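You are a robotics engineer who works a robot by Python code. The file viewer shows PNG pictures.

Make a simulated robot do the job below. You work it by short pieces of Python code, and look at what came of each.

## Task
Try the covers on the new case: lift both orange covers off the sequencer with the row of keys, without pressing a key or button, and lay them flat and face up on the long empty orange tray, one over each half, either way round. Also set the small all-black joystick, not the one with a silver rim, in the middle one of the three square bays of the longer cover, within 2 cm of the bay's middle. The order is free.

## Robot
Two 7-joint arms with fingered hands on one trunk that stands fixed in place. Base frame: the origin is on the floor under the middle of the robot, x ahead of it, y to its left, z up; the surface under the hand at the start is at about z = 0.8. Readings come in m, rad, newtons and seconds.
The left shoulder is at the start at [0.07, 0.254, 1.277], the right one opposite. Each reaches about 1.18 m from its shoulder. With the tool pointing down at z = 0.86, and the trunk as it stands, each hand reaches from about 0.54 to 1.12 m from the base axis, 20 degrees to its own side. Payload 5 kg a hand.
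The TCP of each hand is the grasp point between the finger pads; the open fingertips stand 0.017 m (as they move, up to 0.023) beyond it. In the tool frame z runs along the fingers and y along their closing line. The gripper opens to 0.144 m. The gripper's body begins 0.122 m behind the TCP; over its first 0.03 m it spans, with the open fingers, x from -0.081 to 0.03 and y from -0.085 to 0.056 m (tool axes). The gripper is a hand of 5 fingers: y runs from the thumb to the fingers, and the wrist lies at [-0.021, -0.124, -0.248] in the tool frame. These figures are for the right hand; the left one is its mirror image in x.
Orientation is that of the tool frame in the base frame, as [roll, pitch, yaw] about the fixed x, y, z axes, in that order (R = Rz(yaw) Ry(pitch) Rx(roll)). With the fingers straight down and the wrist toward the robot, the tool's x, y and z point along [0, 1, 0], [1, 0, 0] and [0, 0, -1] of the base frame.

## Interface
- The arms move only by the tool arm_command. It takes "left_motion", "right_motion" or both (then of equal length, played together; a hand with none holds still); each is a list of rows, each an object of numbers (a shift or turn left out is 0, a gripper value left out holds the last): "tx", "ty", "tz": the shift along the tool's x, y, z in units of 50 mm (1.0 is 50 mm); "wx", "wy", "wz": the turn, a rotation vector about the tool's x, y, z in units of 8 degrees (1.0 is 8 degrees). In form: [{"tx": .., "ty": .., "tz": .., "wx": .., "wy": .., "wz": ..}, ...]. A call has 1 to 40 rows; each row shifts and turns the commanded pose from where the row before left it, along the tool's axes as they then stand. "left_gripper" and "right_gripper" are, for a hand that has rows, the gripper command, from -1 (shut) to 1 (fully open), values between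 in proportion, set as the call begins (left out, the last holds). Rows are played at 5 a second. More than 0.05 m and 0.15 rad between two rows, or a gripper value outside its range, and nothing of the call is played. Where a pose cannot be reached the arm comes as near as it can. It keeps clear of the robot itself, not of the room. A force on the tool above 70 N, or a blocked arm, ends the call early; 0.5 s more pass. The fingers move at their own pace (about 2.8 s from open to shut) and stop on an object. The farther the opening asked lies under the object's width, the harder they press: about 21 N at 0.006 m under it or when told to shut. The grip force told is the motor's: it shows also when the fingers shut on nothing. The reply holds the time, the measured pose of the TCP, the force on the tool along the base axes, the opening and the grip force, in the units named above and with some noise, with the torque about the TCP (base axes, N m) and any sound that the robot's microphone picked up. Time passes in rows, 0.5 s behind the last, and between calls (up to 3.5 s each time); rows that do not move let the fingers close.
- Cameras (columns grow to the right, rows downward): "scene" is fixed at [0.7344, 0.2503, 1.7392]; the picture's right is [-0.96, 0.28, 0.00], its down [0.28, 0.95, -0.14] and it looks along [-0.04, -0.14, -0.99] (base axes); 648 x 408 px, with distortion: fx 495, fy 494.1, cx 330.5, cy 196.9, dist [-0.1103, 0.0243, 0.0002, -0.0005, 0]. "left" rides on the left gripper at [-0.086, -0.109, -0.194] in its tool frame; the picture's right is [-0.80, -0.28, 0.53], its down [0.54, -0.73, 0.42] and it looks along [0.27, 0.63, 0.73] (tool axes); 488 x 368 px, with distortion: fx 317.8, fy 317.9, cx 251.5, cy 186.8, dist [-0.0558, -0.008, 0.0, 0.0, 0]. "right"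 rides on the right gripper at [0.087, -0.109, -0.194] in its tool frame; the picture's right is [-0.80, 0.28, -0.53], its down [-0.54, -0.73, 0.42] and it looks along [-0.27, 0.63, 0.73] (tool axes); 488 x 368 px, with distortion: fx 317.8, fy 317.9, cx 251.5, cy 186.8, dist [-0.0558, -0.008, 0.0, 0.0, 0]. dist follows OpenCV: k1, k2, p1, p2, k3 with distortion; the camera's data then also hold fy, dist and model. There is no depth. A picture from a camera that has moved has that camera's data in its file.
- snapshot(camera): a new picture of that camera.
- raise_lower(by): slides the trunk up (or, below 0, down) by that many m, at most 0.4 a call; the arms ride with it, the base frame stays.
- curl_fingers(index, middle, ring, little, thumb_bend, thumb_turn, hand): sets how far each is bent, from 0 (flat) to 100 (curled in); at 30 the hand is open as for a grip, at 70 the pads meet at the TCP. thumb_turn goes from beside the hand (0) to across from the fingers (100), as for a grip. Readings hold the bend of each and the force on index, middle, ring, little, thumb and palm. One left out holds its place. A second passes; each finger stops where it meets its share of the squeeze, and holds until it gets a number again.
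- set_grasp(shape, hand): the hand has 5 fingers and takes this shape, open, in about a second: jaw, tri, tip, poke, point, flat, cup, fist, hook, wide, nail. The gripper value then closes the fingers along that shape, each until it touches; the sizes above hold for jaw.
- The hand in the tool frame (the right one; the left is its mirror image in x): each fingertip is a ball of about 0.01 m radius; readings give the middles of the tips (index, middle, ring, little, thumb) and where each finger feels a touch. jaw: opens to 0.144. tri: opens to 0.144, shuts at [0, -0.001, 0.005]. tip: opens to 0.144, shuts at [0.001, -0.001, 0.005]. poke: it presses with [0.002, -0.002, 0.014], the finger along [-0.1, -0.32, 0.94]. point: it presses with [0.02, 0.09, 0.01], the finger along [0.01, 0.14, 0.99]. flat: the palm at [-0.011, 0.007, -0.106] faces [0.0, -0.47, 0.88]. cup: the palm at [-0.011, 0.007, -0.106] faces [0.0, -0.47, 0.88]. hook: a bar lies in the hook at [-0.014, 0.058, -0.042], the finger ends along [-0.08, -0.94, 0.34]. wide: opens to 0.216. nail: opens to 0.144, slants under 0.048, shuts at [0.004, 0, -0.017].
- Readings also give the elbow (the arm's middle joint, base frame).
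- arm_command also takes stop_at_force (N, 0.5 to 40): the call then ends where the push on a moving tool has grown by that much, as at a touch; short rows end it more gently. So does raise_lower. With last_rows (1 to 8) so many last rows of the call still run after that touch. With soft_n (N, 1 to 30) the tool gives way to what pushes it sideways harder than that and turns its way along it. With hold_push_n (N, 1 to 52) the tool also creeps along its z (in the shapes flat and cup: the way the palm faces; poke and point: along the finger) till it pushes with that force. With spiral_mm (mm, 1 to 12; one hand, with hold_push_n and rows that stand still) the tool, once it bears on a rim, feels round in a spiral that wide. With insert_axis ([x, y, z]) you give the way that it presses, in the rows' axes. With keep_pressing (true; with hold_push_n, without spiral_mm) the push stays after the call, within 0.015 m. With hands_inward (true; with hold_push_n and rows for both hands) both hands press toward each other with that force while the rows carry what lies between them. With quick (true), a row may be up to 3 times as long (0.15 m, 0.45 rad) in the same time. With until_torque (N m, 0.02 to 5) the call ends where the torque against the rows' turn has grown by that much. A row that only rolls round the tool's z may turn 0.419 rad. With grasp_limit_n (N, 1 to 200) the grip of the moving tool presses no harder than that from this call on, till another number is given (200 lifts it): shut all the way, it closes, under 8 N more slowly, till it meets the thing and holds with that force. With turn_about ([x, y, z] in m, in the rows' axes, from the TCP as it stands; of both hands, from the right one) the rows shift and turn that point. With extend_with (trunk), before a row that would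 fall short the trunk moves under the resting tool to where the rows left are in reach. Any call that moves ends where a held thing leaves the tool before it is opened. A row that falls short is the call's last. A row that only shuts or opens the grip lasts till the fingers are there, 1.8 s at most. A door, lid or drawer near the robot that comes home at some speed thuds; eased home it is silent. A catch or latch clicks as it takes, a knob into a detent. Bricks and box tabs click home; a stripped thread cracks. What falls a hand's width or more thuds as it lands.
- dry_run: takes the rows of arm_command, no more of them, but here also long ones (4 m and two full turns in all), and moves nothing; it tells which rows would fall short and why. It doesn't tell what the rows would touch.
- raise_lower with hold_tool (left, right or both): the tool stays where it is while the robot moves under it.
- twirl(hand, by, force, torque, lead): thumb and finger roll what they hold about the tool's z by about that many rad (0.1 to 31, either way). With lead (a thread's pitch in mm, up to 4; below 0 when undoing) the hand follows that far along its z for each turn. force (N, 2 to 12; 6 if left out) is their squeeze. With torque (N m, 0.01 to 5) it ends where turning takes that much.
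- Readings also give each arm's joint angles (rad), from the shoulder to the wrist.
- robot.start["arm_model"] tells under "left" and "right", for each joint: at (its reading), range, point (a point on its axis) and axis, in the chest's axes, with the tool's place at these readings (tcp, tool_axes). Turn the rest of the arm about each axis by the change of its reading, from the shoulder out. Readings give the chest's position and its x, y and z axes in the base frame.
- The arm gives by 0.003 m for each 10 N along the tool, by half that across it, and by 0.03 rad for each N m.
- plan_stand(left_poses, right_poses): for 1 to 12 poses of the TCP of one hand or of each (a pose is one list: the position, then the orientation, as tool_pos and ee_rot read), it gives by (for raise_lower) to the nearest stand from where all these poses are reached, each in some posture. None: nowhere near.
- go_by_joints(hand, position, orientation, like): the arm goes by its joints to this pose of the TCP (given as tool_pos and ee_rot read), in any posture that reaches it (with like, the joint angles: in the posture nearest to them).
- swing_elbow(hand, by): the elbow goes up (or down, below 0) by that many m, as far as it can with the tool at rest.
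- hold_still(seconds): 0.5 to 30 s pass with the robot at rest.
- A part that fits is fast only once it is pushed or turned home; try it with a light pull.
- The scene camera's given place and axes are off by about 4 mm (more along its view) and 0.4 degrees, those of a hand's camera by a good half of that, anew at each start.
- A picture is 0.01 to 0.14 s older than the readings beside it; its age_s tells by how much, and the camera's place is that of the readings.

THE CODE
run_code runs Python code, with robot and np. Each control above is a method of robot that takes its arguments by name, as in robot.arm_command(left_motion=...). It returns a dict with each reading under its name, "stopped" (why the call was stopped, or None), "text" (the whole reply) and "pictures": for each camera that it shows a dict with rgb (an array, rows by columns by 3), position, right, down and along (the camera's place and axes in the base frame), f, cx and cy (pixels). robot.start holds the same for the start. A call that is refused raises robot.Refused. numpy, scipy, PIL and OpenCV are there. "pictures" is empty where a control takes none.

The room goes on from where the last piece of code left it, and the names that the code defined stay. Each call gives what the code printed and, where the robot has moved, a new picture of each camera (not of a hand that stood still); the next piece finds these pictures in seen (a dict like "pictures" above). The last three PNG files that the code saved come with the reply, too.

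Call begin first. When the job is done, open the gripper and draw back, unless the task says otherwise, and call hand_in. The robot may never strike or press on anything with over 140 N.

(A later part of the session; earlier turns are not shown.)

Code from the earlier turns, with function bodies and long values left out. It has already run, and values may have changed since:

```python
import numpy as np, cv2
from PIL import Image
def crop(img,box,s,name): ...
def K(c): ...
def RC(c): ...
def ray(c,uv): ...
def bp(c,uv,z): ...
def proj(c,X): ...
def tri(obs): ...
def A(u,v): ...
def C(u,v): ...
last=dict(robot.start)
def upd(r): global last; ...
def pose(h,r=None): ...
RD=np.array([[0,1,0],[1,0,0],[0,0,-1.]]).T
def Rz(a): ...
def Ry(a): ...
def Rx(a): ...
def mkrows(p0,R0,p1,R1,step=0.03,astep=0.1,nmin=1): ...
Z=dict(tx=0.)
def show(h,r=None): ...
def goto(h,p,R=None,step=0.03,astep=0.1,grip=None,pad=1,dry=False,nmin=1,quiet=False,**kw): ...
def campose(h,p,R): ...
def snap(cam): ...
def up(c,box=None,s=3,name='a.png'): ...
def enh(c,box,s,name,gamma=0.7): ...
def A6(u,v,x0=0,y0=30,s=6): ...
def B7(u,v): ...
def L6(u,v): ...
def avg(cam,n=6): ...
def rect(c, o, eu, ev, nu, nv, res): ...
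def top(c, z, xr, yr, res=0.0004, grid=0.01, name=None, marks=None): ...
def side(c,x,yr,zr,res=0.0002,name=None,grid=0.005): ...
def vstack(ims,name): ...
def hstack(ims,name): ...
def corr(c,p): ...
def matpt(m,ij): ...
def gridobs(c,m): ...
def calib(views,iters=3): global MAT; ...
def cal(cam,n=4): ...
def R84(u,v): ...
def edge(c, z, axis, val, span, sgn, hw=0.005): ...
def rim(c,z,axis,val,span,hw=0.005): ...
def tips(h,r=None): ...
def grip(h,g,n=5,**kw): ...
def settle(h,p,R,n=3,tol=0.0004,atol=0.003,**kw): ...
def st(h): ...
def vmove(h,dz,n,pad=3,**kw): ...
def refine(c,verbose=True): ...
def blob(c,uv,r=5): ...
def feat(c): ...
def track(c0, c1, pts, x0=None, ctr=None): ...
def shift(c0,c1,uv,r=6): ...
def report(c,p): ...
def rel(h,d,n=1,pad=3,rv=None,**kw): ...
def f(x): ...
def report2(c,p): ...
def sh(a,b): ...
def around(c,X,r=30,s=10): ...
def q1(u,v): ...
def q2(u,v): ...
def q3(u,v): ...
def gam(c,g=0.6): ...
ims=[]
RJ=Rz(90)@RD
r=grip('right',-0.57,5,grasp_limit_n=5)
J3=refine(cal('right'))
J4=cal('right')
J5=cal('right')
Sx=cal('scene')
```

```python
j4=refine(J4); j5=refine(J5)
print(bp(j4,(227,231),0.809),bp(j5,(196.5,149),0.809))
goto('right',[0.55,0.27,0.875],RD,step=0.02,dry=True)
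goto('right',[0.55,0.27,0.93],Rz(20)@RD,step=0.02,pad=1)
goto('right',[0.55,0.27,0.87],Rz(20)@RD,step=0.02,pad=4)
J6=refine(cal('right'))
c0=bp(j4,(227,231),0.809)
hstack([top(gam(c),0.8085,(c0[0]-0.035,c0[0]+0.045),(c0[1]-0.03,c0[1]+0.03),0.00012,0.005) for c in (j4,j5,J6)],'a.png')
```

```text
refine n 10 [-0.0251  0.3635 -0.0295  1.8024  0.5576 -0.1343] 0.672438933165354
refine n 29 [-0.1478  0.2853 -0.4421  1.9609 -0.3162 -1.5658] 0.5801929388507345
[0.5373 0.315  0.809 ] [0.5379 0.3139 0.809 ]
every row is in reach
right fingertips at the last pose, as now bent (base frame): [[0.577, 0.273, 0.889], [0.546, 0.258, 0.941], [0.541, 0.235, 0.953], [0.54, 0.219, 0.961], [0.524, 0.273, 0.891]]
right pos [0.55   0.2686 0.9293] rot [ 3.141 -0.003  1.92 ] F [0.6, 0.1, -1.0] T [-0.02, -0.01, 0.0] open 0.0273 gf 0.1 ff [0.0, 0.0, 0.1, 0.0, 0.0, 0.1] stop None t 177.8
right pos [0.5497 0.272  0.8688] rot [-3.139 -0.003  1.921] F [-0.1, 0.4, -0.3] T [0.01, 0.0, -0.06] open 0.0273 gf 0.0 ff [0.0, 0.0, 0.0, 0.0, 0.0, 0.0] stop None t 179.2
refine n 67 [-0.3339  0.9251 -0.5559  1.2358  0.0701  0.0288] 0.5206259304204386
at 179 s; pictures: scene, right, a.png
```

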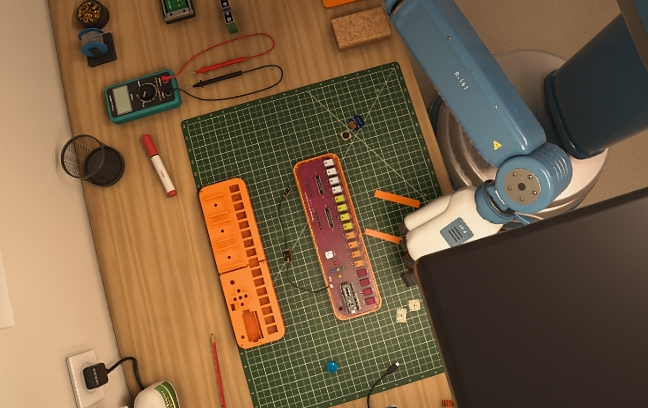

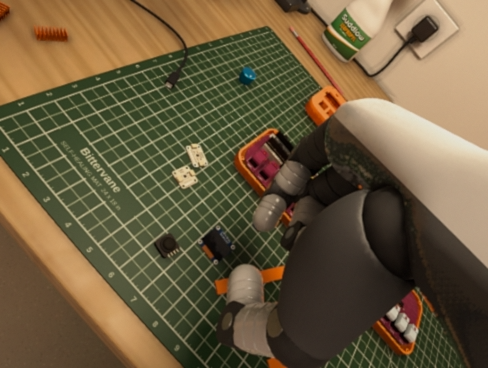

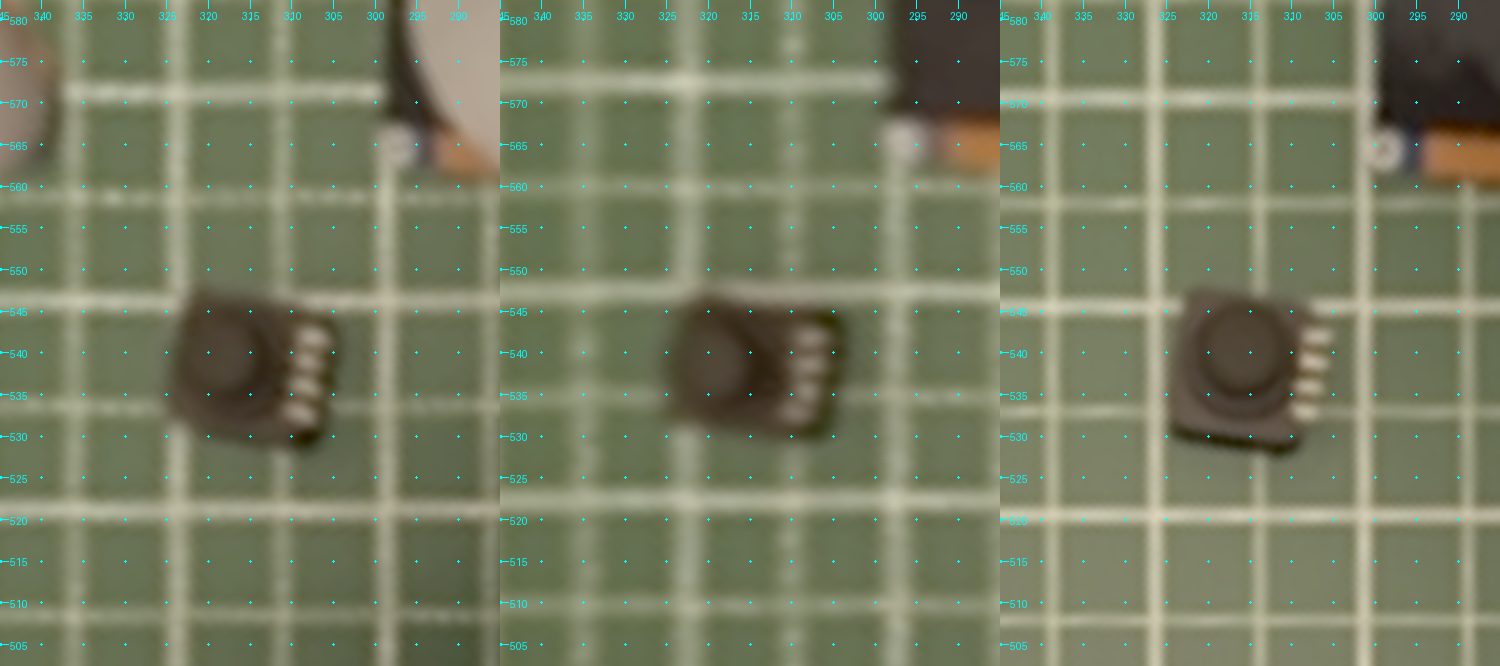

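```python
goto('left',[0.64,0.55,1.03],RD,pad=0)
RJ=Rz(-9)@RD
cJ=np.array([0.5380,0.3153,0.0])
tJ=cJ-RJ@np.array([0.0033,0,0]); print(tJ)
goto('right',tJ+[0,0,0.80],RJ,dry=True)
goto('right',tJ+[0,0,0.86],RJ,step=0.015,pad=2)
goto('right',tJ+[0,0,0.822],RJ,step=0.01,pad=4); st('right')
print(last['right_elbow'],last['right_joint angles'])
J7=refine(cal('right'))
up(gam(J7),(190,170,330,340),7,'a.png')
top(gam(J7),0.8085,(0.505,0.585),(0.285,0.345),0.0001,0.005,'b.png')
```

```text
left pos [0.6367 0.5513 1.027 ] rot [-3.139  0.     1.576] F [0.0, -0.5, 0.7] T [0.02, -0.01, 0.01] open 0.109 gf 0.1 ff [0.0, 0.1, 0.0, 0.0, 0.0, 0.1] stop None t 180.4
[0.5375 0.312  0.    ]
every row is in reach
right fingertips at the last pose, as now bent (base frame): [[0.565, 0.311, 0.817], [0.532, 0.301, 0.868], [0.523, 0.279, 0.88], [0.519, 0.263, 0.888], [0.513, 0.319, 0.818]]
right pos [0.5385 0.3118 0.8615] rot [3.132 0.002 1.411] F [0.5, 0.5, -0.5] T [-0.01, -0.02, -0.02] open 0.0273 gf 0.1 ff [0.1, 0.1, 0.0, 0.0, 0.1, 0.0] stop None t 182.3
right pos [0.5367 0.312  0.8219] rot [3.14  0.003 1.412] F [-0.1, 0.9, 0.4] T [0.0, -0.01, 0.0] open 0.0273 gf 0.0 ff [0.0, 0.1, 0.0, 0.1, 0.1, 0.1] stop None t 183.9
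[0.5367 0.312  0.8219] [3.14, 0.003, 1.412] open 0.0273 gf 0.0 ff [0.0, 0.1, 0.0, 0.1, 0.1, 0.1] F [-0.06, -0.24, 0.01] T [0.0, -0.01, 0.0] None
  tips [[0.5639, 0.3114, 0.8369], [0.5303, 0.3007, 0.8889], [0.5106, 0.3189, 0.8384]]
[0.4737, -0.1237, 1.0762] [1.121, -0.211, -1.649, 1.578, 0.515, -1.819, 1.874]
refine n 50 [-1.5809  0.4697  0.5907 -1.0259  0.2935  0.087 ] 0.6519032454213161
at 184 s; pictures: scene, right, left, a.png, b.png
```

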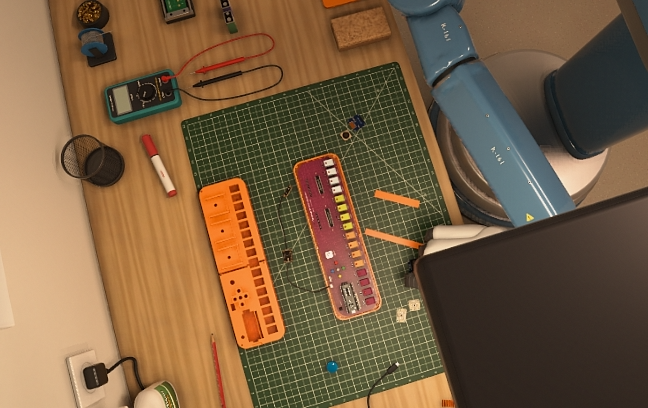

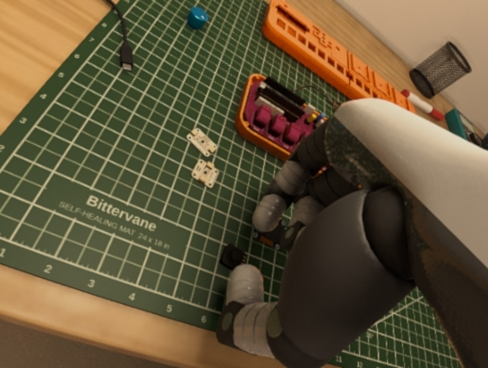

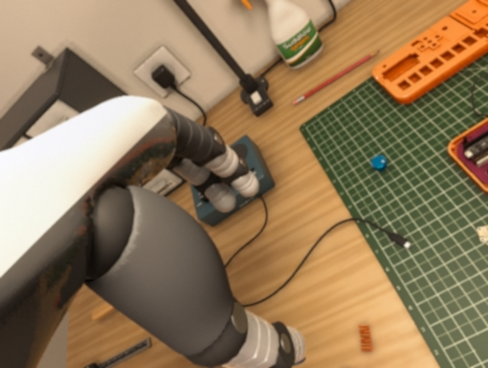

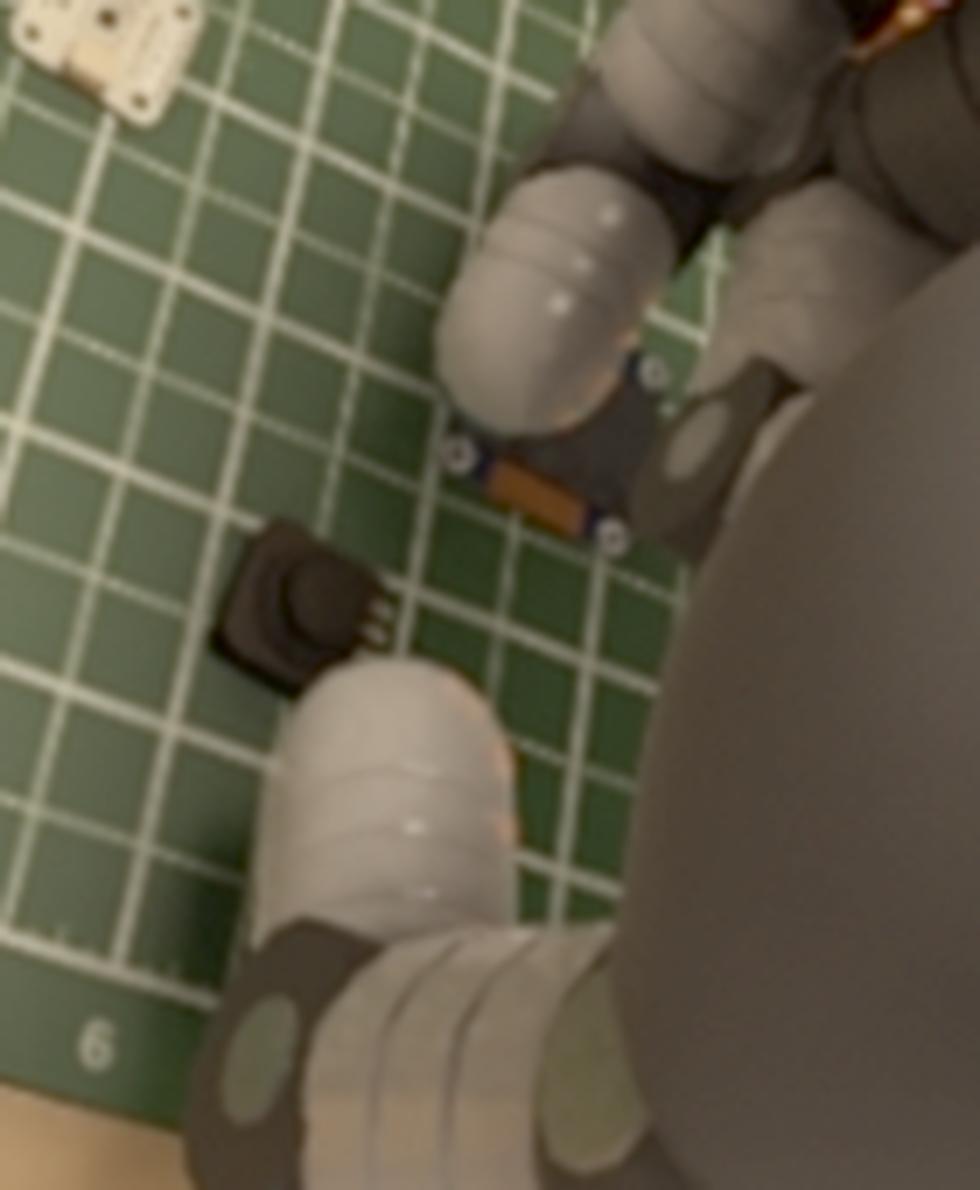

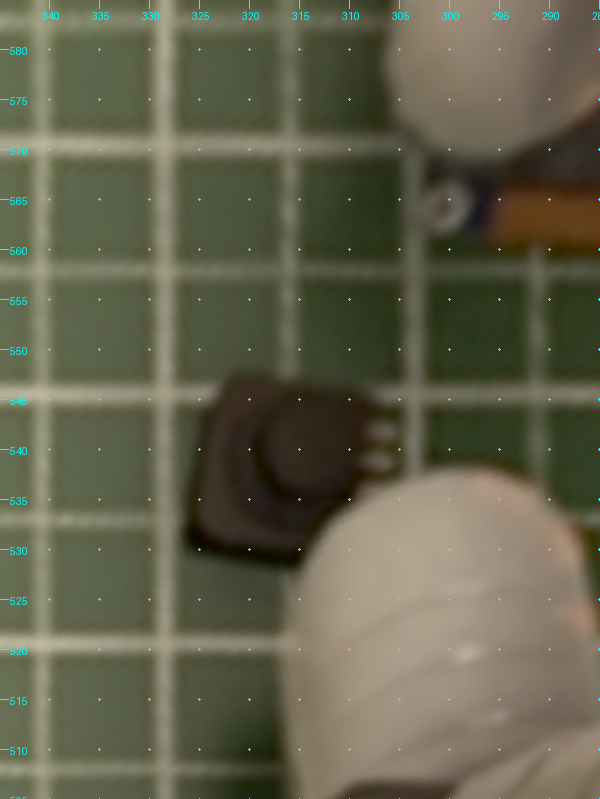

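```python
r=rel('right',[0.0006,-0.0003,-0.014],5,pad=3,stop_at_force=2); st('right')
J8=cal('right'); ims=[Image.fromarray(gam(J8)['rgb'][170:340,190:330]).resize((700,850),Image.BICUBIC)]
for i in range(12):
    if r['stopped'] or max(last['right_finger forces'])>0.5: break
    r=rel('right',[0,0,-0.0012],1,pad=2,stop_at_force=2); st('right')
J9=cal('right'); ims.append(Image.fromarray(gam(J9)['rgb'][170:340,190:330]).resize((700,850),Image.BICUBIC))
hstack(ims,'a.png')
```

```text
[0.5373 0.3107 0.8078] [3.14, 0.003, 1.412] open 0.0273 gf 0.0 ff [0.0, 0.1, 0.0, 0.1, 0.0, 0.0] F [0.26, 0.01, -0.44] T [0.02, 0.0, 0.0] None
  tips [[0.5645, 0.3101, 0.8228], [0.5309, 0.2994, 0.8748], [0.5112, 0.3176, 0.8243]]
[0.5386 0.3122 0.8061] [3.14, 0.003, 1.412] open 0.0273 gf 0.1 ff [0.0, 0.0, 0.0, 0.0, 0.1, 0.0] F [0.34, -0.09, -0.2] T [0.04, 0.02, -0.01] None
  tips [[0.5658, 0.3116, 0.8211], [0.5322, 0.3009, 0.8731], [0.5125, 0.3191, 0.8226]]
[0.5374 0.3113 0.8062] [3.14, 0.003, 1.412] open 0.0273 gf 0.0 ff [0.1, 0.0, 0.1, 0.1, 0.1, 0.0] F [0.55, -0.17, -0.04] T [0.0, -0.01, 0.0] None
  tips [[0.5646, 0.3107, 0.8212], [0.531, 0.3, 0.8732], [0.5113, 0.3182, 0.8227]]
[0.5388 0.3115 0.8043] [3.14, 0.003, 1.412] open 0.0273 gf 0.0 ff [0.0, 0.0, 0.1, 0.0, 0.0, 0.1] F [0.05, -0.26, -0.15] T [-0.02, 0.05, -0.02] None
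  tips [[0.566, 0.3109, 0.8193], [0.5324, 0.3002, 0.8713], [0.5127, 0.3184, 0.8208]]
[0.5385 0.3117 0.8039] [3.14, 0.003, 1.412] open 0.0273 gf 0.1 ff [0.1, 0.1, 0.0, 0.0, 0.0, 0.1] F [-0.35, -0.37, 0.07] T [-0.04, 0.01, 0.01] None
  tips [[0.5657, 0.3111, 0.8189], [0.5321, 0.3004, 0.8709], [0.5124, 0.3186, 0.8204]]
[0.5371 0.3111 0.8013] [3.14, 0.003, 1.412] open 0.0273 gf 0.1 ff [0.0, 0.0, 0.0, 0.0, 0.1, 0.0] F [-0.23, 0.31, -0.11] T [0.03, 0.01, -0.02] None
  tips [[0.5643, 0.3105, 0.8163], [0.5307, 0.2998, 0.8683], [0.511, 0.318, 0.8178]]
[0.5387 0.3117 0.8004] [3.14, 0.003, 1.412] open 0.0273 gf 0.1 ff [0.0, 0.0, 0.0, 0.1, 0.1, 0.0] F [0.17, -0.29, 0.1] T [0.03, -0.02, -0.02] None
  tips [[0.5659, 0.3111, 0.8154], [0.5323, 0.3004, 0.8674], [0.5126, 0.3186, 0.8169]]
[0.5376 0.3126 0.7994] [3.14, 0.003, 1.414] open 0.0273 gf 0.1 ff [0.1, 0.0, 0.0, 0.0, 0.1, 0.0] F [0.14, -0.22, -0.68] T [-0.03, -0.01, -0.03] None
  tips [[0.5648, 0.3121, 0.8144], [0.5312, 0.3013, 0.8664], [0.5115, 0.3194, 0.8159]]
[0.5365 0.3126 0.7982] [3.14, 0.003, 1.412] open 0.0273 gf 0.1 ff [0.1, 0.0, 0.1, 0.1, 0.1, 0.1] F [0.04, -0.26, 0.19] T [-0.01, -0.02, -0.03] None
  tips [[0.5637, 0.312, 0.8132], [0.5301, 0.3013, 0.8652], [0.5104, 0.3195, 0.8147]]
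[0.5381 0.3123 0.7985] [3.138, 0.003, 1.412] open 0.0277 gf 0.1 ff [1.5, 0.0, 0.0, 0.1, 0.0, 0.0] F [1.33, -0.19, 1.53] T [-0.02, 0.01, -0.02] stopped in row 3 (right hand): the force on the tool changed by as much as was asked; the commanded pose now lies on the row's line, as far along as the tool got
  tips [[0.5648, 0.311, 0.8144], [0.5316, 0.301, 0.8655], [0.512, 0.3192, 0.815]]
  touch [[0.5603, 0.3167, 0.8039], None, None, None, None]
at 193 s; pictures: scene, right, a.png
```

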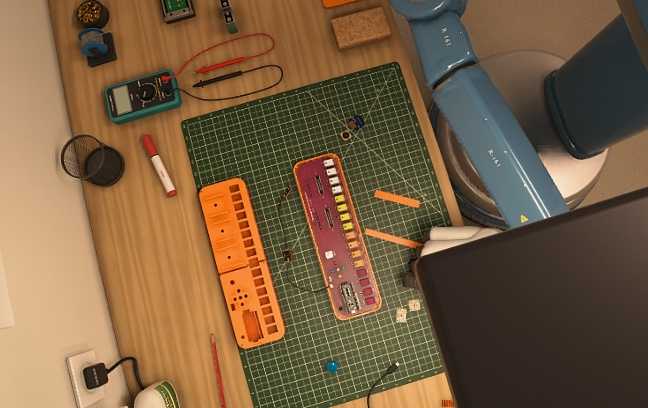

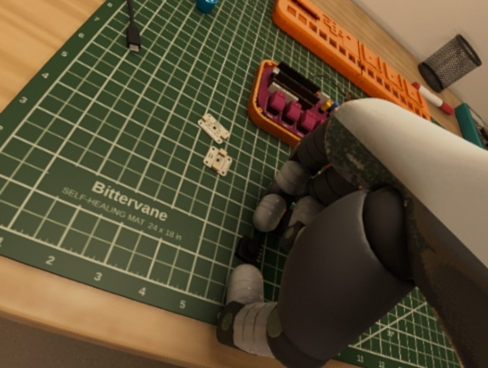

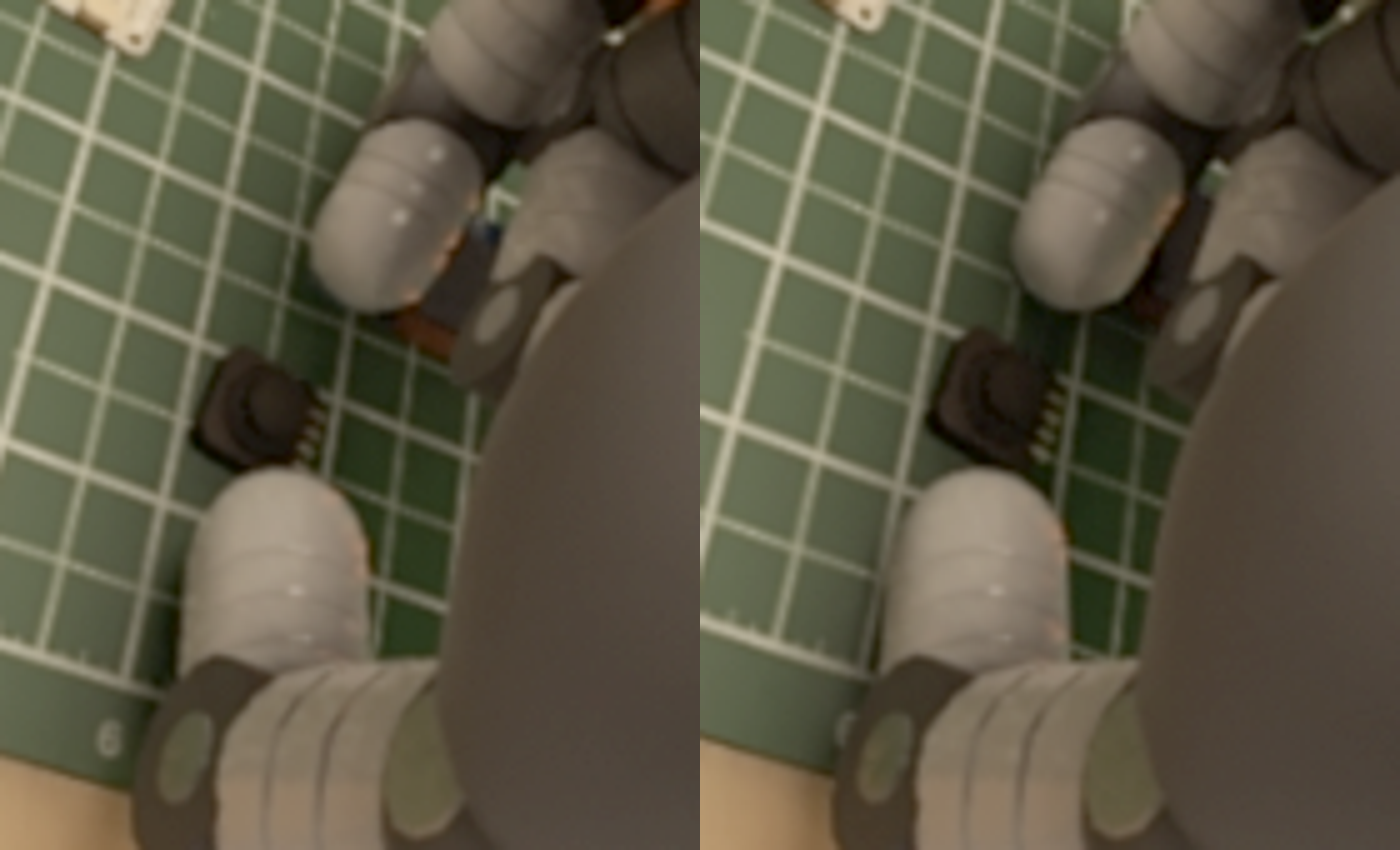

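```python
r=upd(robot.arm_command(right_motion=[Z]*8,right_gripper=-1,grasp_limit_n=5,hold_push_n=2)); st('right')
print([l for l in r['text'].split('\n') if not l.startswith('left')])
J10=cal('right'); up(gam(J10),(200,180,320,320),8,'a.png')
```

```text
[0.5392 0.313  0.7973] [3.14, 0.003, 1.412] open 0.0084 gf 5.0 ff [5.1, 0.0, 0.0, 0.0, 6.8, 0.1] F [-0.42, -0.22, 1.93] T [0.01, -0.02, -0.04] None
  tips [[0.5544, 0.3154, 0.8119], [0.5332, 0.3023, 0.8771], [0.521, 0.3181, 0.8134]]
  touch [[0.5449, 0.3117, 0.806], None, None, None, [0.5299, 0.3159, 0.8068]]
['clock: 196.1', 'right_tool_pos: [0.5392, 0.313, 0.7973]', 'right_ee_rot: [3.14, 0.003, 1.412]', 'right_force: [0.0, 0.4, 2.4]', 'right_mean force: [-0.42, -0.22, 1.93]', 'right_ft_torque: [0.01, -0.02, -0.04]', 'right_opening: 0.0084', 'right_gripper_force: 5.0', 'right_shape: nail', 'right_bend: [74.0, 99.0, 100.0, 100.0, 52.0, 100.0]', 'right_finger forces: [5.1, 0.0, 0.0, 0.0, 6.8, 0.1]', 'right_fingertips: [[0.0047, 0.0147, -0.0146], [-0.0118, -0.0041, -0.0798], [-0.0359, -0.0079, -0.0911], [-0.052, -0.0083, -0.0976], [0.0021, -0.0187, -0.0161]]', 'right_touch: [[-0.0004, 0.0058, -0.0087], -, -, -, [0.0014, -0.0096, -0.0095]]', 'right_joint angles: [1.084, -0.209, -1.662, 1.548, 0.478, -1.792, 1.866]', 'right_elbow: [0.4664, -0.1208, 1.061]', "right joints allow a turn about the tool's z of: [0.698, -3.316]", 'trunk travel left (down, up): [-0.374, 0.566]', 'chest position: [0.0067, 0.0047, 1.2762]', 'chest axes: [[1.0, 0.0, -0.0043], [0.0, 1.0, -0.0038], [0.0043, 0.0038, 1.0]]']
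at 196 s; pictures: scene, right, a.png
```

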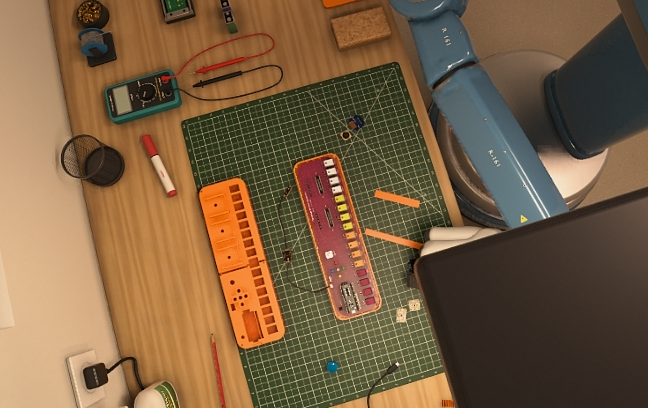

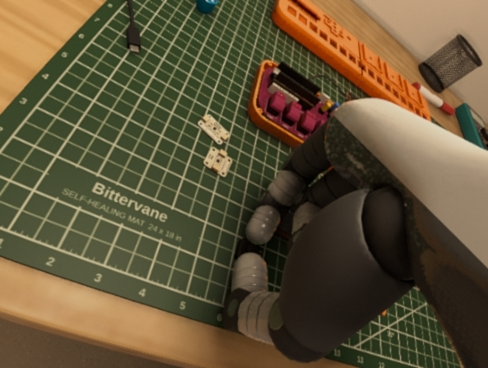

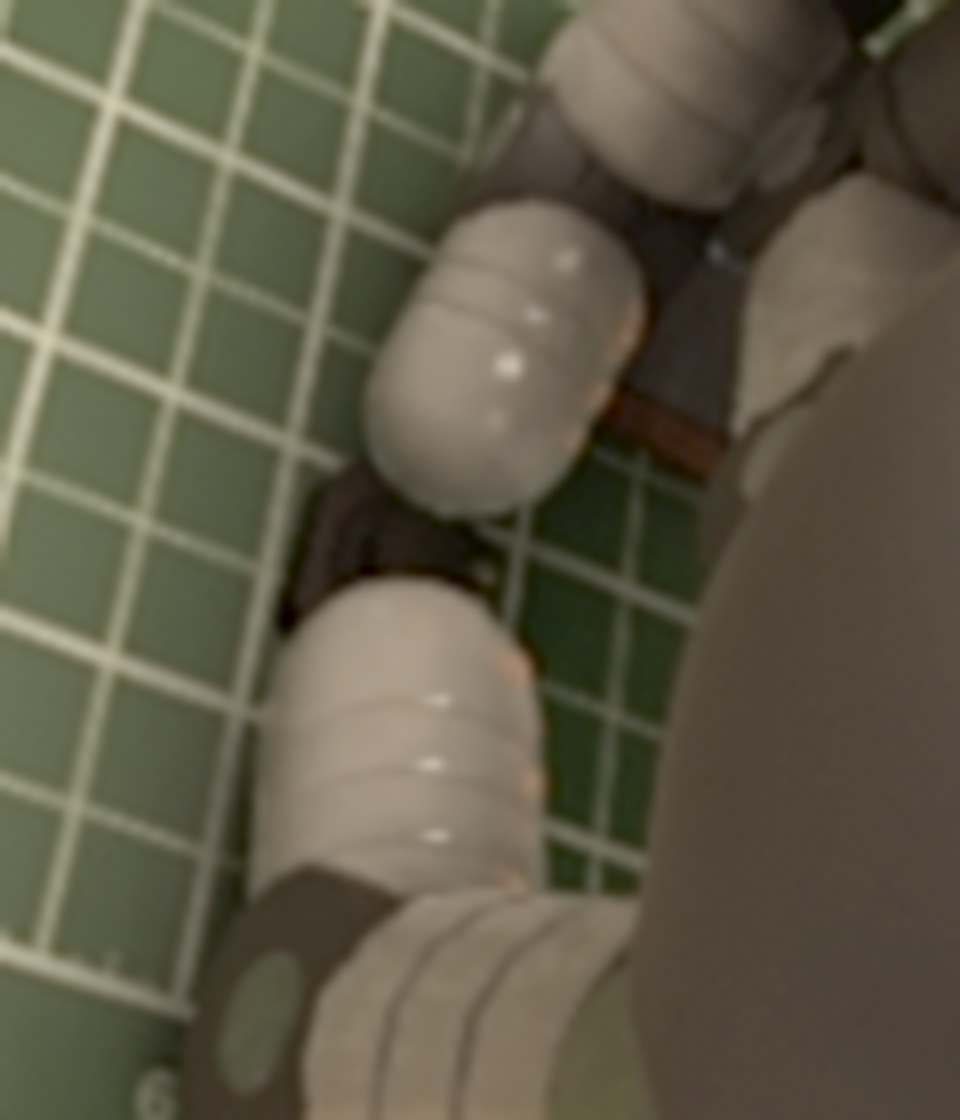

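```python
pJ,RJm=pose('right')
r=vmove('right',0.02,5,pad=3); st('right')
J11=cal('right'); up(gam(J11),(200,180,320,320),8,'a.png')
```

```text
[0.5388 0.3128 0.8182] [3.14, 0.003, 1.412] open 0.0081 gf 5.0 ff [4.4, 0.1, 0.1, 0.1, 4.5, 0.1] F [-0.06, -0.15, -0.04] T [0.01, 0.0, -0.01] None
  tips [[0.554, 0.3152, 0.8328], [0.5328, 0.3021, 0.898], [0.523, 0.3187, 0.8353]]
  touch [[0.5463, 0.3116, 0.8252], None, None, None, [0.5287, 0.3126, 0.8251]]
at 198 s; pictures: scene, right, a.png
```

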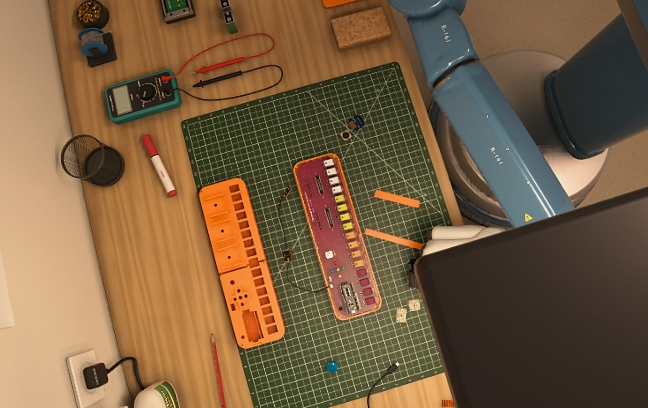

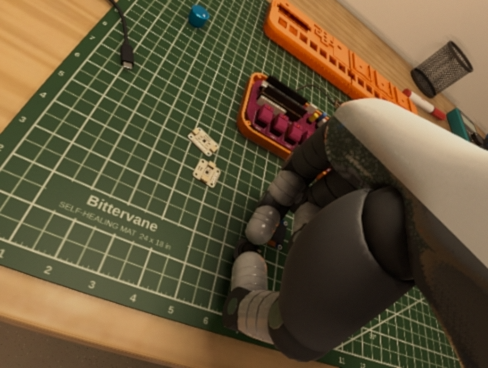

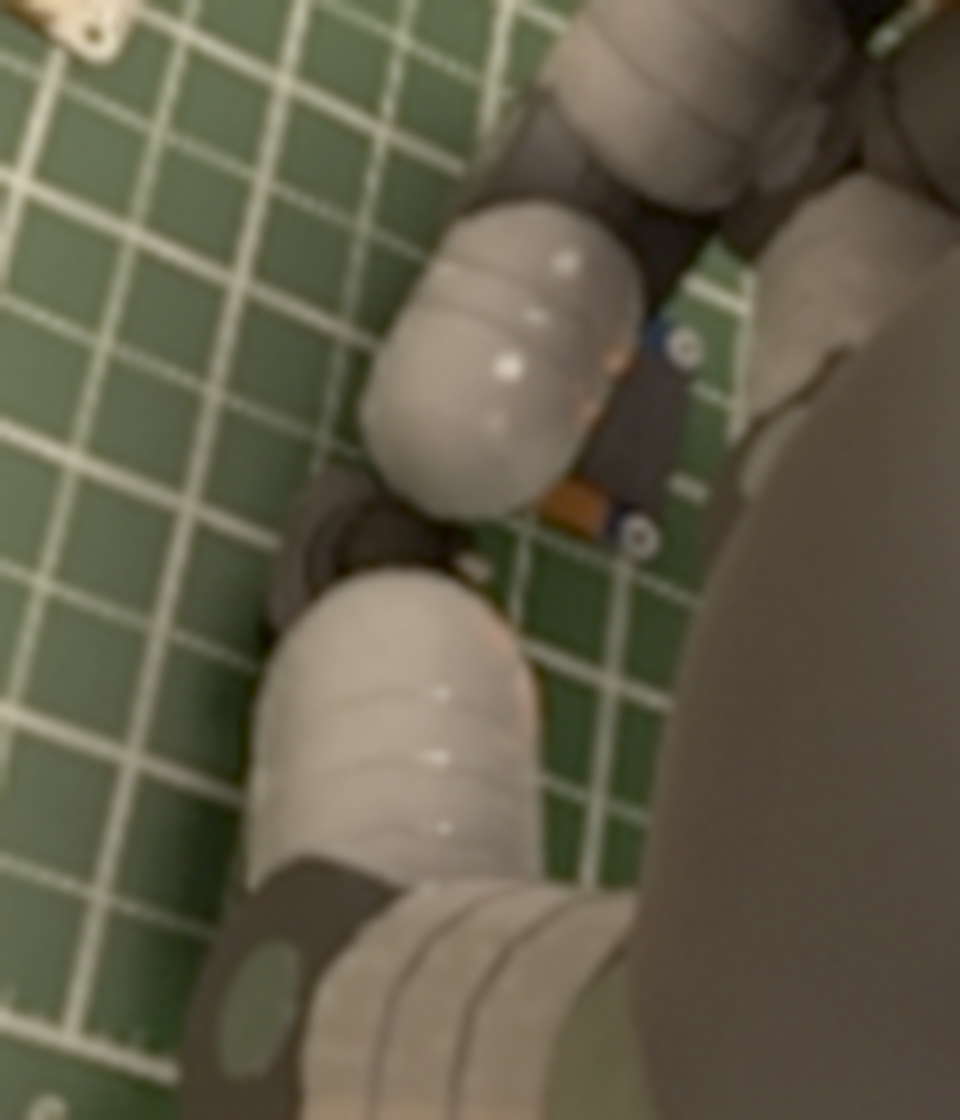

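```python
r=upd(robot.hold_still(seconds=2)); st('right')
J12=cal('right')
goto('right',[0.58,0.22,0.835],RD,step=0.012,pad=3); st('right')
J13=cal('right',8)
def jz(c,g=0.5): return Image.fromarray(gam(c,g)['rgb'][222:272,225:275]).resize((500,500),Image.BICUBIC)
hstack([jz(c) for c in (J10,J12,J13)],'a.png')
```

```text
[0.5388 0.3129 0.8182] [3.14, 0.003, 1.412] open 0.0081 gf 5.2 ff [4.5, 0.1, 0.0, 0.0, 4.4, 0.0] F [-0.26, -0.23, -0.2] T [0.0, 0.03, 0.03] None
  tips [[0.554, 0.3153, 0.8328], [0.5328, 0.3022, 0.898], [0.523, 0.3188, 0.8353]]
  touch [[0.5455, 0.3113, 0.8256], None, None, None, [0.528, 0.3138, 0.8255]]
right pos [0.5794 0.2194 0.8349] rot [3.14  0.004 1.571] F [0.1, -0.4, 0.5] T [-0.01, -0.02, 0.01] open 0.0081 gf 4.7 ff [4.4, 0.0, 0.1, 0.0, 4.4, 0.0] stop None t 202.4
   > right_touch: [[0.0003, 0.0069, -0.0072], -, -, -, [-0.0005, -0.0099, -0.0063]]
[0.5794 0.2194 0.8349] [3.14, 0.004, 1.571] open 0.0081 gf 4.7 ff [4.4, 0.0, 0.1, 0.0, 4.4, 0.0] F [0.15, -0.09, -0.05] T [-0.01, -0.02, 0.01] None
  tips [[0.5941, 0.2242, 0.8495], [0.5752, 0.2079, 0.9147], [0.5629, 0.2228, 0.852]]
  touch [[0.5863, 0.2197, 0.8421], None, None, None, [0.5695, 0.2189, 0.8412]]
at 202 s; pictures: scene, right, a.png
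```

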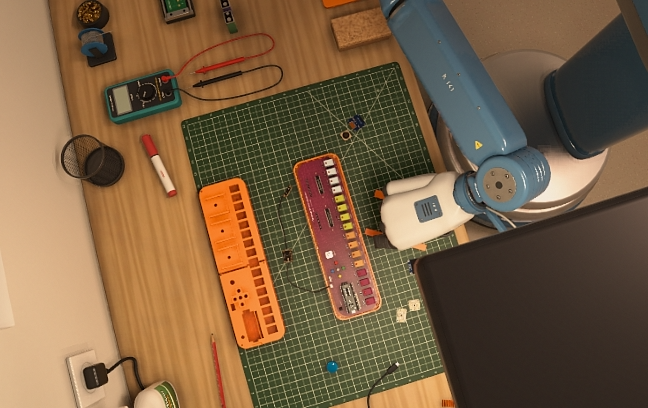

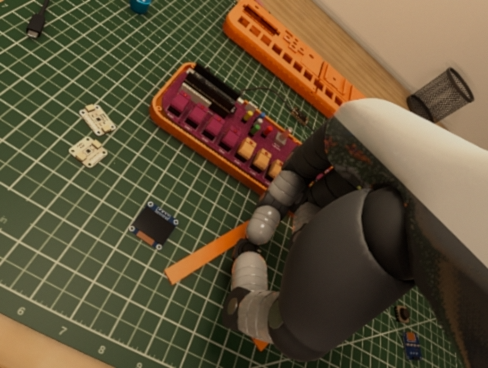

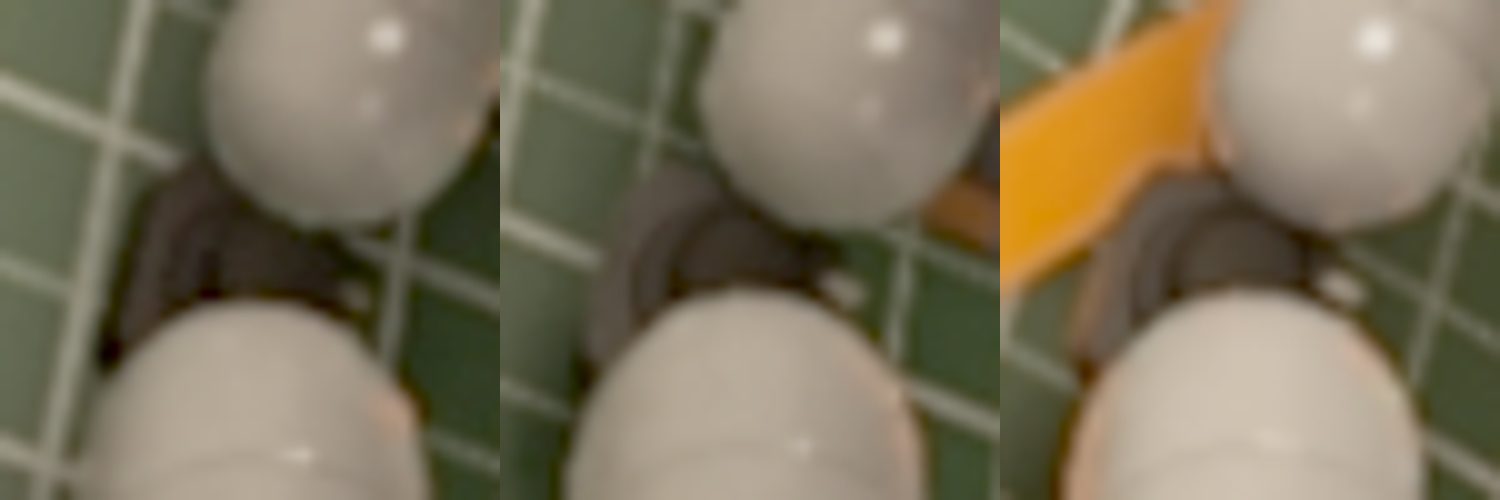

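```python
goto('right',[0.60,0.14,0.87],RD,step=0.015,pad=0,quiet=True)
goto('right',[0.917,0.1195,0.87],RD,step=0.015,pad=2); st('right')
J14=cal('right')
goto('right',[0.917,0.1195,0.834],RD,step=0.006,pad=4,stop_at_force=2); st('right')
J15=cal('right',8)
hstack([jz(c) for c in (J13,J14,J15)],'a.png')
up(J15,(150,150,330,330),6,'b.png')
top(J15,0.8263,(0.84,0.96),(0.08,0.21),0.00012,0.005,'c.png')
```

```text
right pos [0.9174 0.1172 0.8683] rot [3.141 0.    1.573] F [-0.8, 0.8, 0.0] T [0.0, 0.01, -0.04] open 0.008 gf 5.0 ff [4.3, 0.1, 0.0, 0.0, 4.4, 0.0] stop None t 209.4
   > right_touch: [[0.0005, 0.007, -0.0067], -, -, -, [-0.0008, -0.0098, -0.0054]]
[0.9174 0.1172 0.8683] [3.141, 0.0, 1.573] open 0.008 gf 5.0 ff [4.3, 0.1, 0.0, 0.0, 4.4, 0.0] F [0.38, 0.14, 0.1] T [0.0, 0.01, -0.04] None
  tips [[0.9321, 0.1219, 0.8829], [0.9133, 0.1054, 0.9481], [0.9009, 0.1205, 0.8854]]
  touch [[0.9244, 0.1177, 0.875], None, None, None, [0.9076, 0.1164, 0.8737]]
right pos [0.9155 0.1204 0.8364] rot [3.141 0.    1.573] F [-0.2, -0.6, -0.7] T [-0.01, 0.04, -0.03] open 0.008 gf 5.0 ff [4.4, 0.0, 0.0, 0.1, 4.3, 0.1] stop None t 211.7
   > right_touch: [[0.0004, 0.007, -0.0064], -, -, -, [-0.0001, -0.0101, -0.0055]]
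[0.9155 0.1204 0.8364] [3.141, 0.0, 1.573] open 0.008 gf 5.0 ff [4.4, 0.0, 0.0, 0.1, 4.3, 0.1] F [0.04, -0.07, -0.14] T [-0.01, 0.04, -0.03] None
  tips [[0.9293, 0.1257, 0.8523], [0.9114, 0.1086, 0.9162], [0.899, 0.1237, 0.8535]]
  touch [[0.9225, 0.1208, 0.8428], None, None, None, [0.9054, 0.1203, 0.8419]]
at 212 s; pictures: scene, right, a.png, b.png, c.png
```

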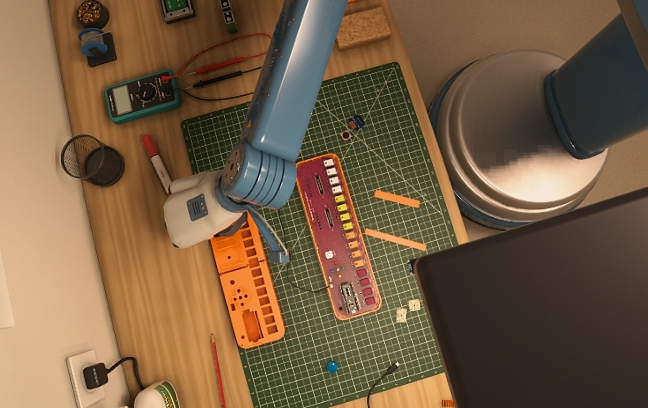

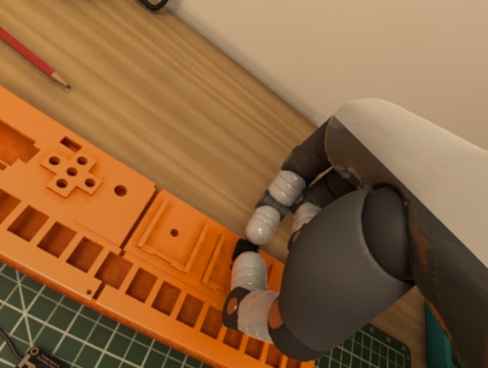

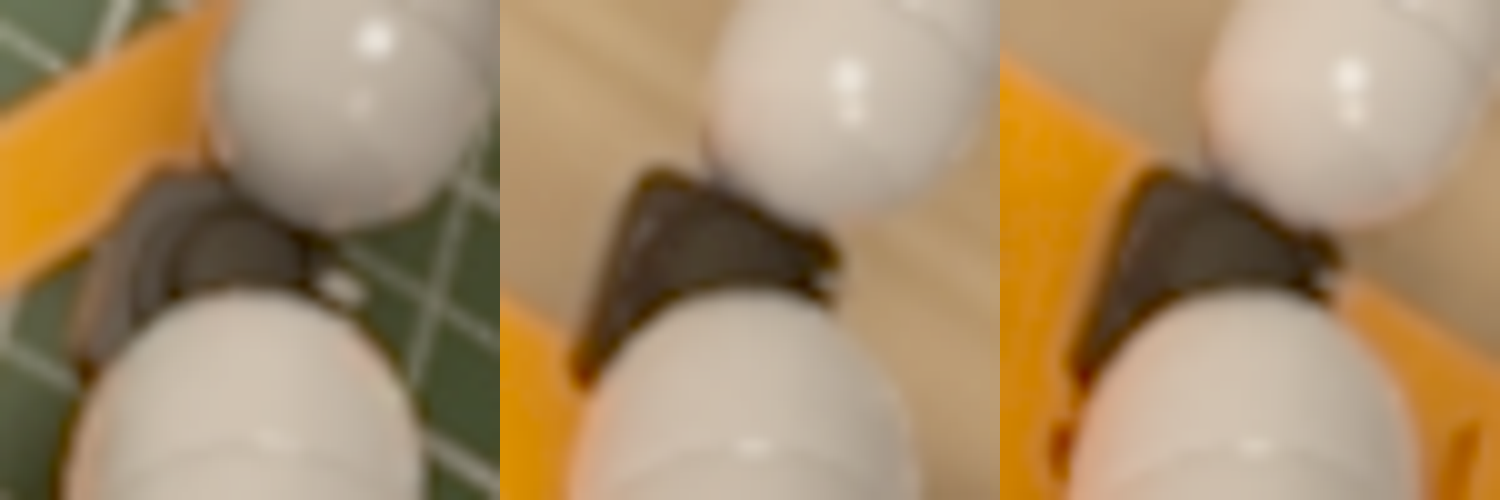

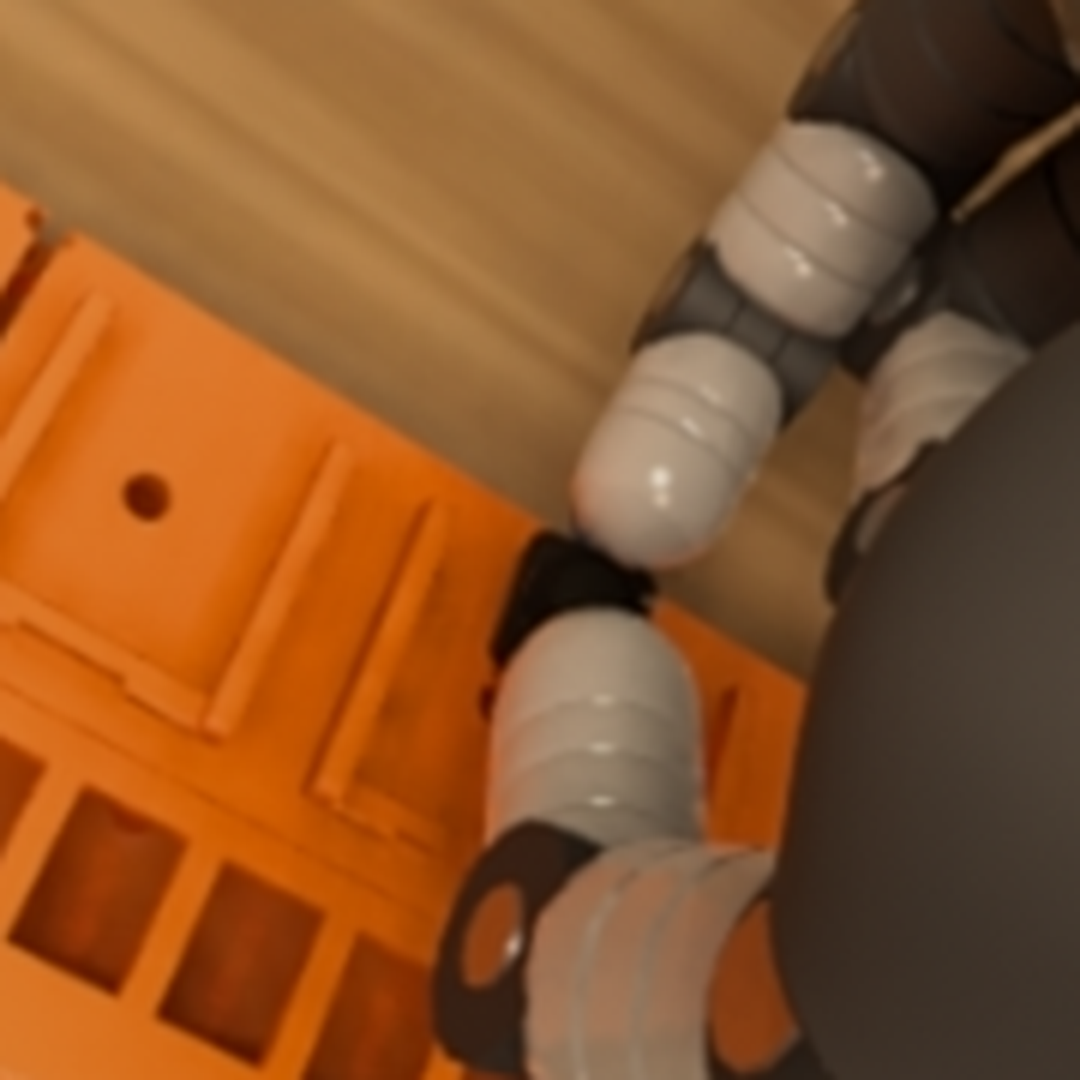

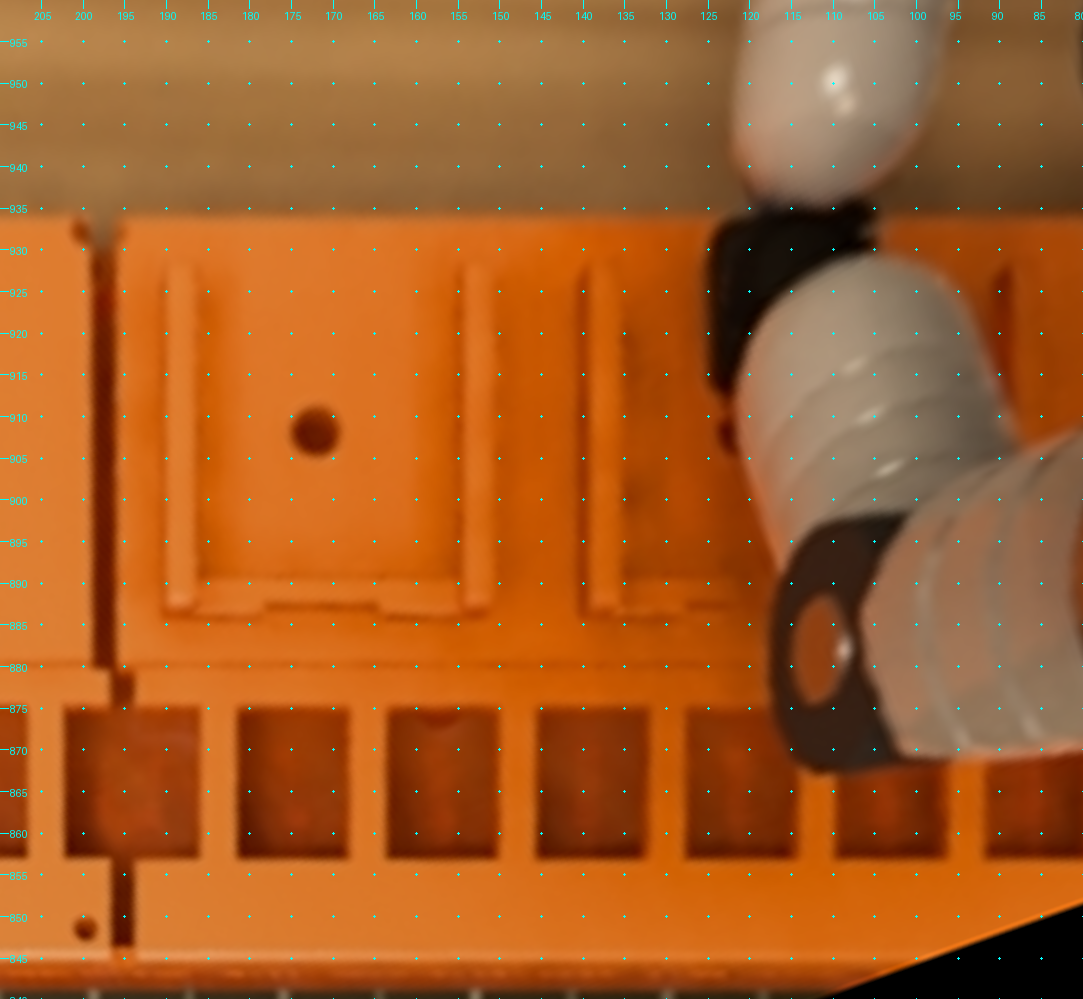

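```python
r=rel('right',[0.0005,-0.0018,-0.010],5,pad=3,stop_at_force=1.8); st('right')
ims=[jz(cal('right'))]
for i in range(5):
    if r['stopped'] or last['right_mean force'][2]>0.6 or last['right_tool_pos'][2]<0.8228: break
    r=rel('right',[0,0,-0.001],1,pad=5,stop_at_force=1.8); st('right')
    ims.append(jz(cal('right')))
hstack([i.resize((350,350)) for i in ims],'a.png')
J16=cal('right');up(J16,(150,150,330,330),6,'b.png')
```

```text
[0.9161 0.1179 0.826 ] [3.141, 0.0, 1.573] open 0.008 gf 5.5 ff [4.3, 0.0, 0.0, 0.0, 4.2, 0.0] F [0.22, -0.23, 0.04] T [0.03, -0.03, 0.01] None
  tips [[0.9299, 0.1232, 0.8419], [0.912, 0.1061, 0.9058], [0.8996, 0.1212, 0.8431]]
  touch [[0.9233, 0.1183, 0.8324], None, None, None, [0.9061, 0.1179, 0.8325]]
[0.9169 0.1192 0.8252] [3.141, 0.0, 1.573] open 0.008 gf 4.9 ff [4.3, 0.1, 0.0, 0.0, 4.2, 0.0] F [0.05, 0.02, -0.09] T [0.02, 0.04, -0.02] None
  tips [[0.9307, 0.1245, 0.8411], [0.9128, 0.1074, 0.905], [0.9004, 0.1225, 0.8423]]
  touch [[0.9233, 0.1195, 0.8319], None, None, None, [0.9071, 0.1192, 0.8311]]
[0.9167 0.1183 0.8243] [3.141, 0.0, 1.573] open 0.008 gf 4.6 ff [4.3, 0.0, 0.0, 0.0, 4.1, 0.0] F [0.03, 0.01, 0.09] T [-0.02, -0.02, 0.01] None
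  tips [[0.9305, 0.1236, 0.8402], [0.9126, 0.1065, 0.9041], [0.9002, 0.1216, 0.8414]]
  touch [[0.924, 0.1185, 0.831], None, None, None, [0.906, 0.1181, 0.8302]]
[0.9163 0.1181 0.8246] [3.141, 0.0, 1.573] open 0.008 gf 5.1 ff [4.3, 0.0, 0.0, 0.1, 4.1, 0.1] F [0.11, -0.18, -0.19] T [-0.02, -0.02, 0.04] None
  tips [[0.9301, 0.1234, 0.8405], [0.9122, 0.1063, 0.9044], [0.8998, 0.1214, 0.8417]]
  touch [[0.9229, 0.1181, 0.8323], None, None, None, [0.9066, 0.1182, 0.8311]]
[0.916  0.1178 0.8236] [3.141, 0.0, 1.573] open 0.008 gf 5.2 ff [4.6, 0.1, 0.0, 0.0, 4.6, 0.0] F [0.12, 0.09, 0.07] T [0.01, 0.0, 0.01] None
  tips [[0.9298, 0.1231, 0.8395], [0.9119, 0.106, 0.9034], [0.8995, 0.1211, 0.8407]]
  touch [[0.9223, 0.1174, 0.8298], None, None, None, [0.9069, 0.1165, 0.8301]]
[0.9164 0.1185 0.8221] [3.141, 0.0, 1.573] open 0.0082 gf 5.0 ff [4.9, 0.0, 0.0, 0.0, 5.2, 0.0] F [-0.17, -0.17, 0.9] T [0.03, -0.02, -0.02] None
  tips [[0.9298, 0.1237, 0.8375], [0.9123, 0.1067, 0.9019], [0.8996, 0.1231, 0.839]]
  touch [[0.9231, 0.1195, 0.8295], None, None, None, [0.9064, 0.1191, 0.8289]]
at 221 s; pictures: scene, right, b.png
```

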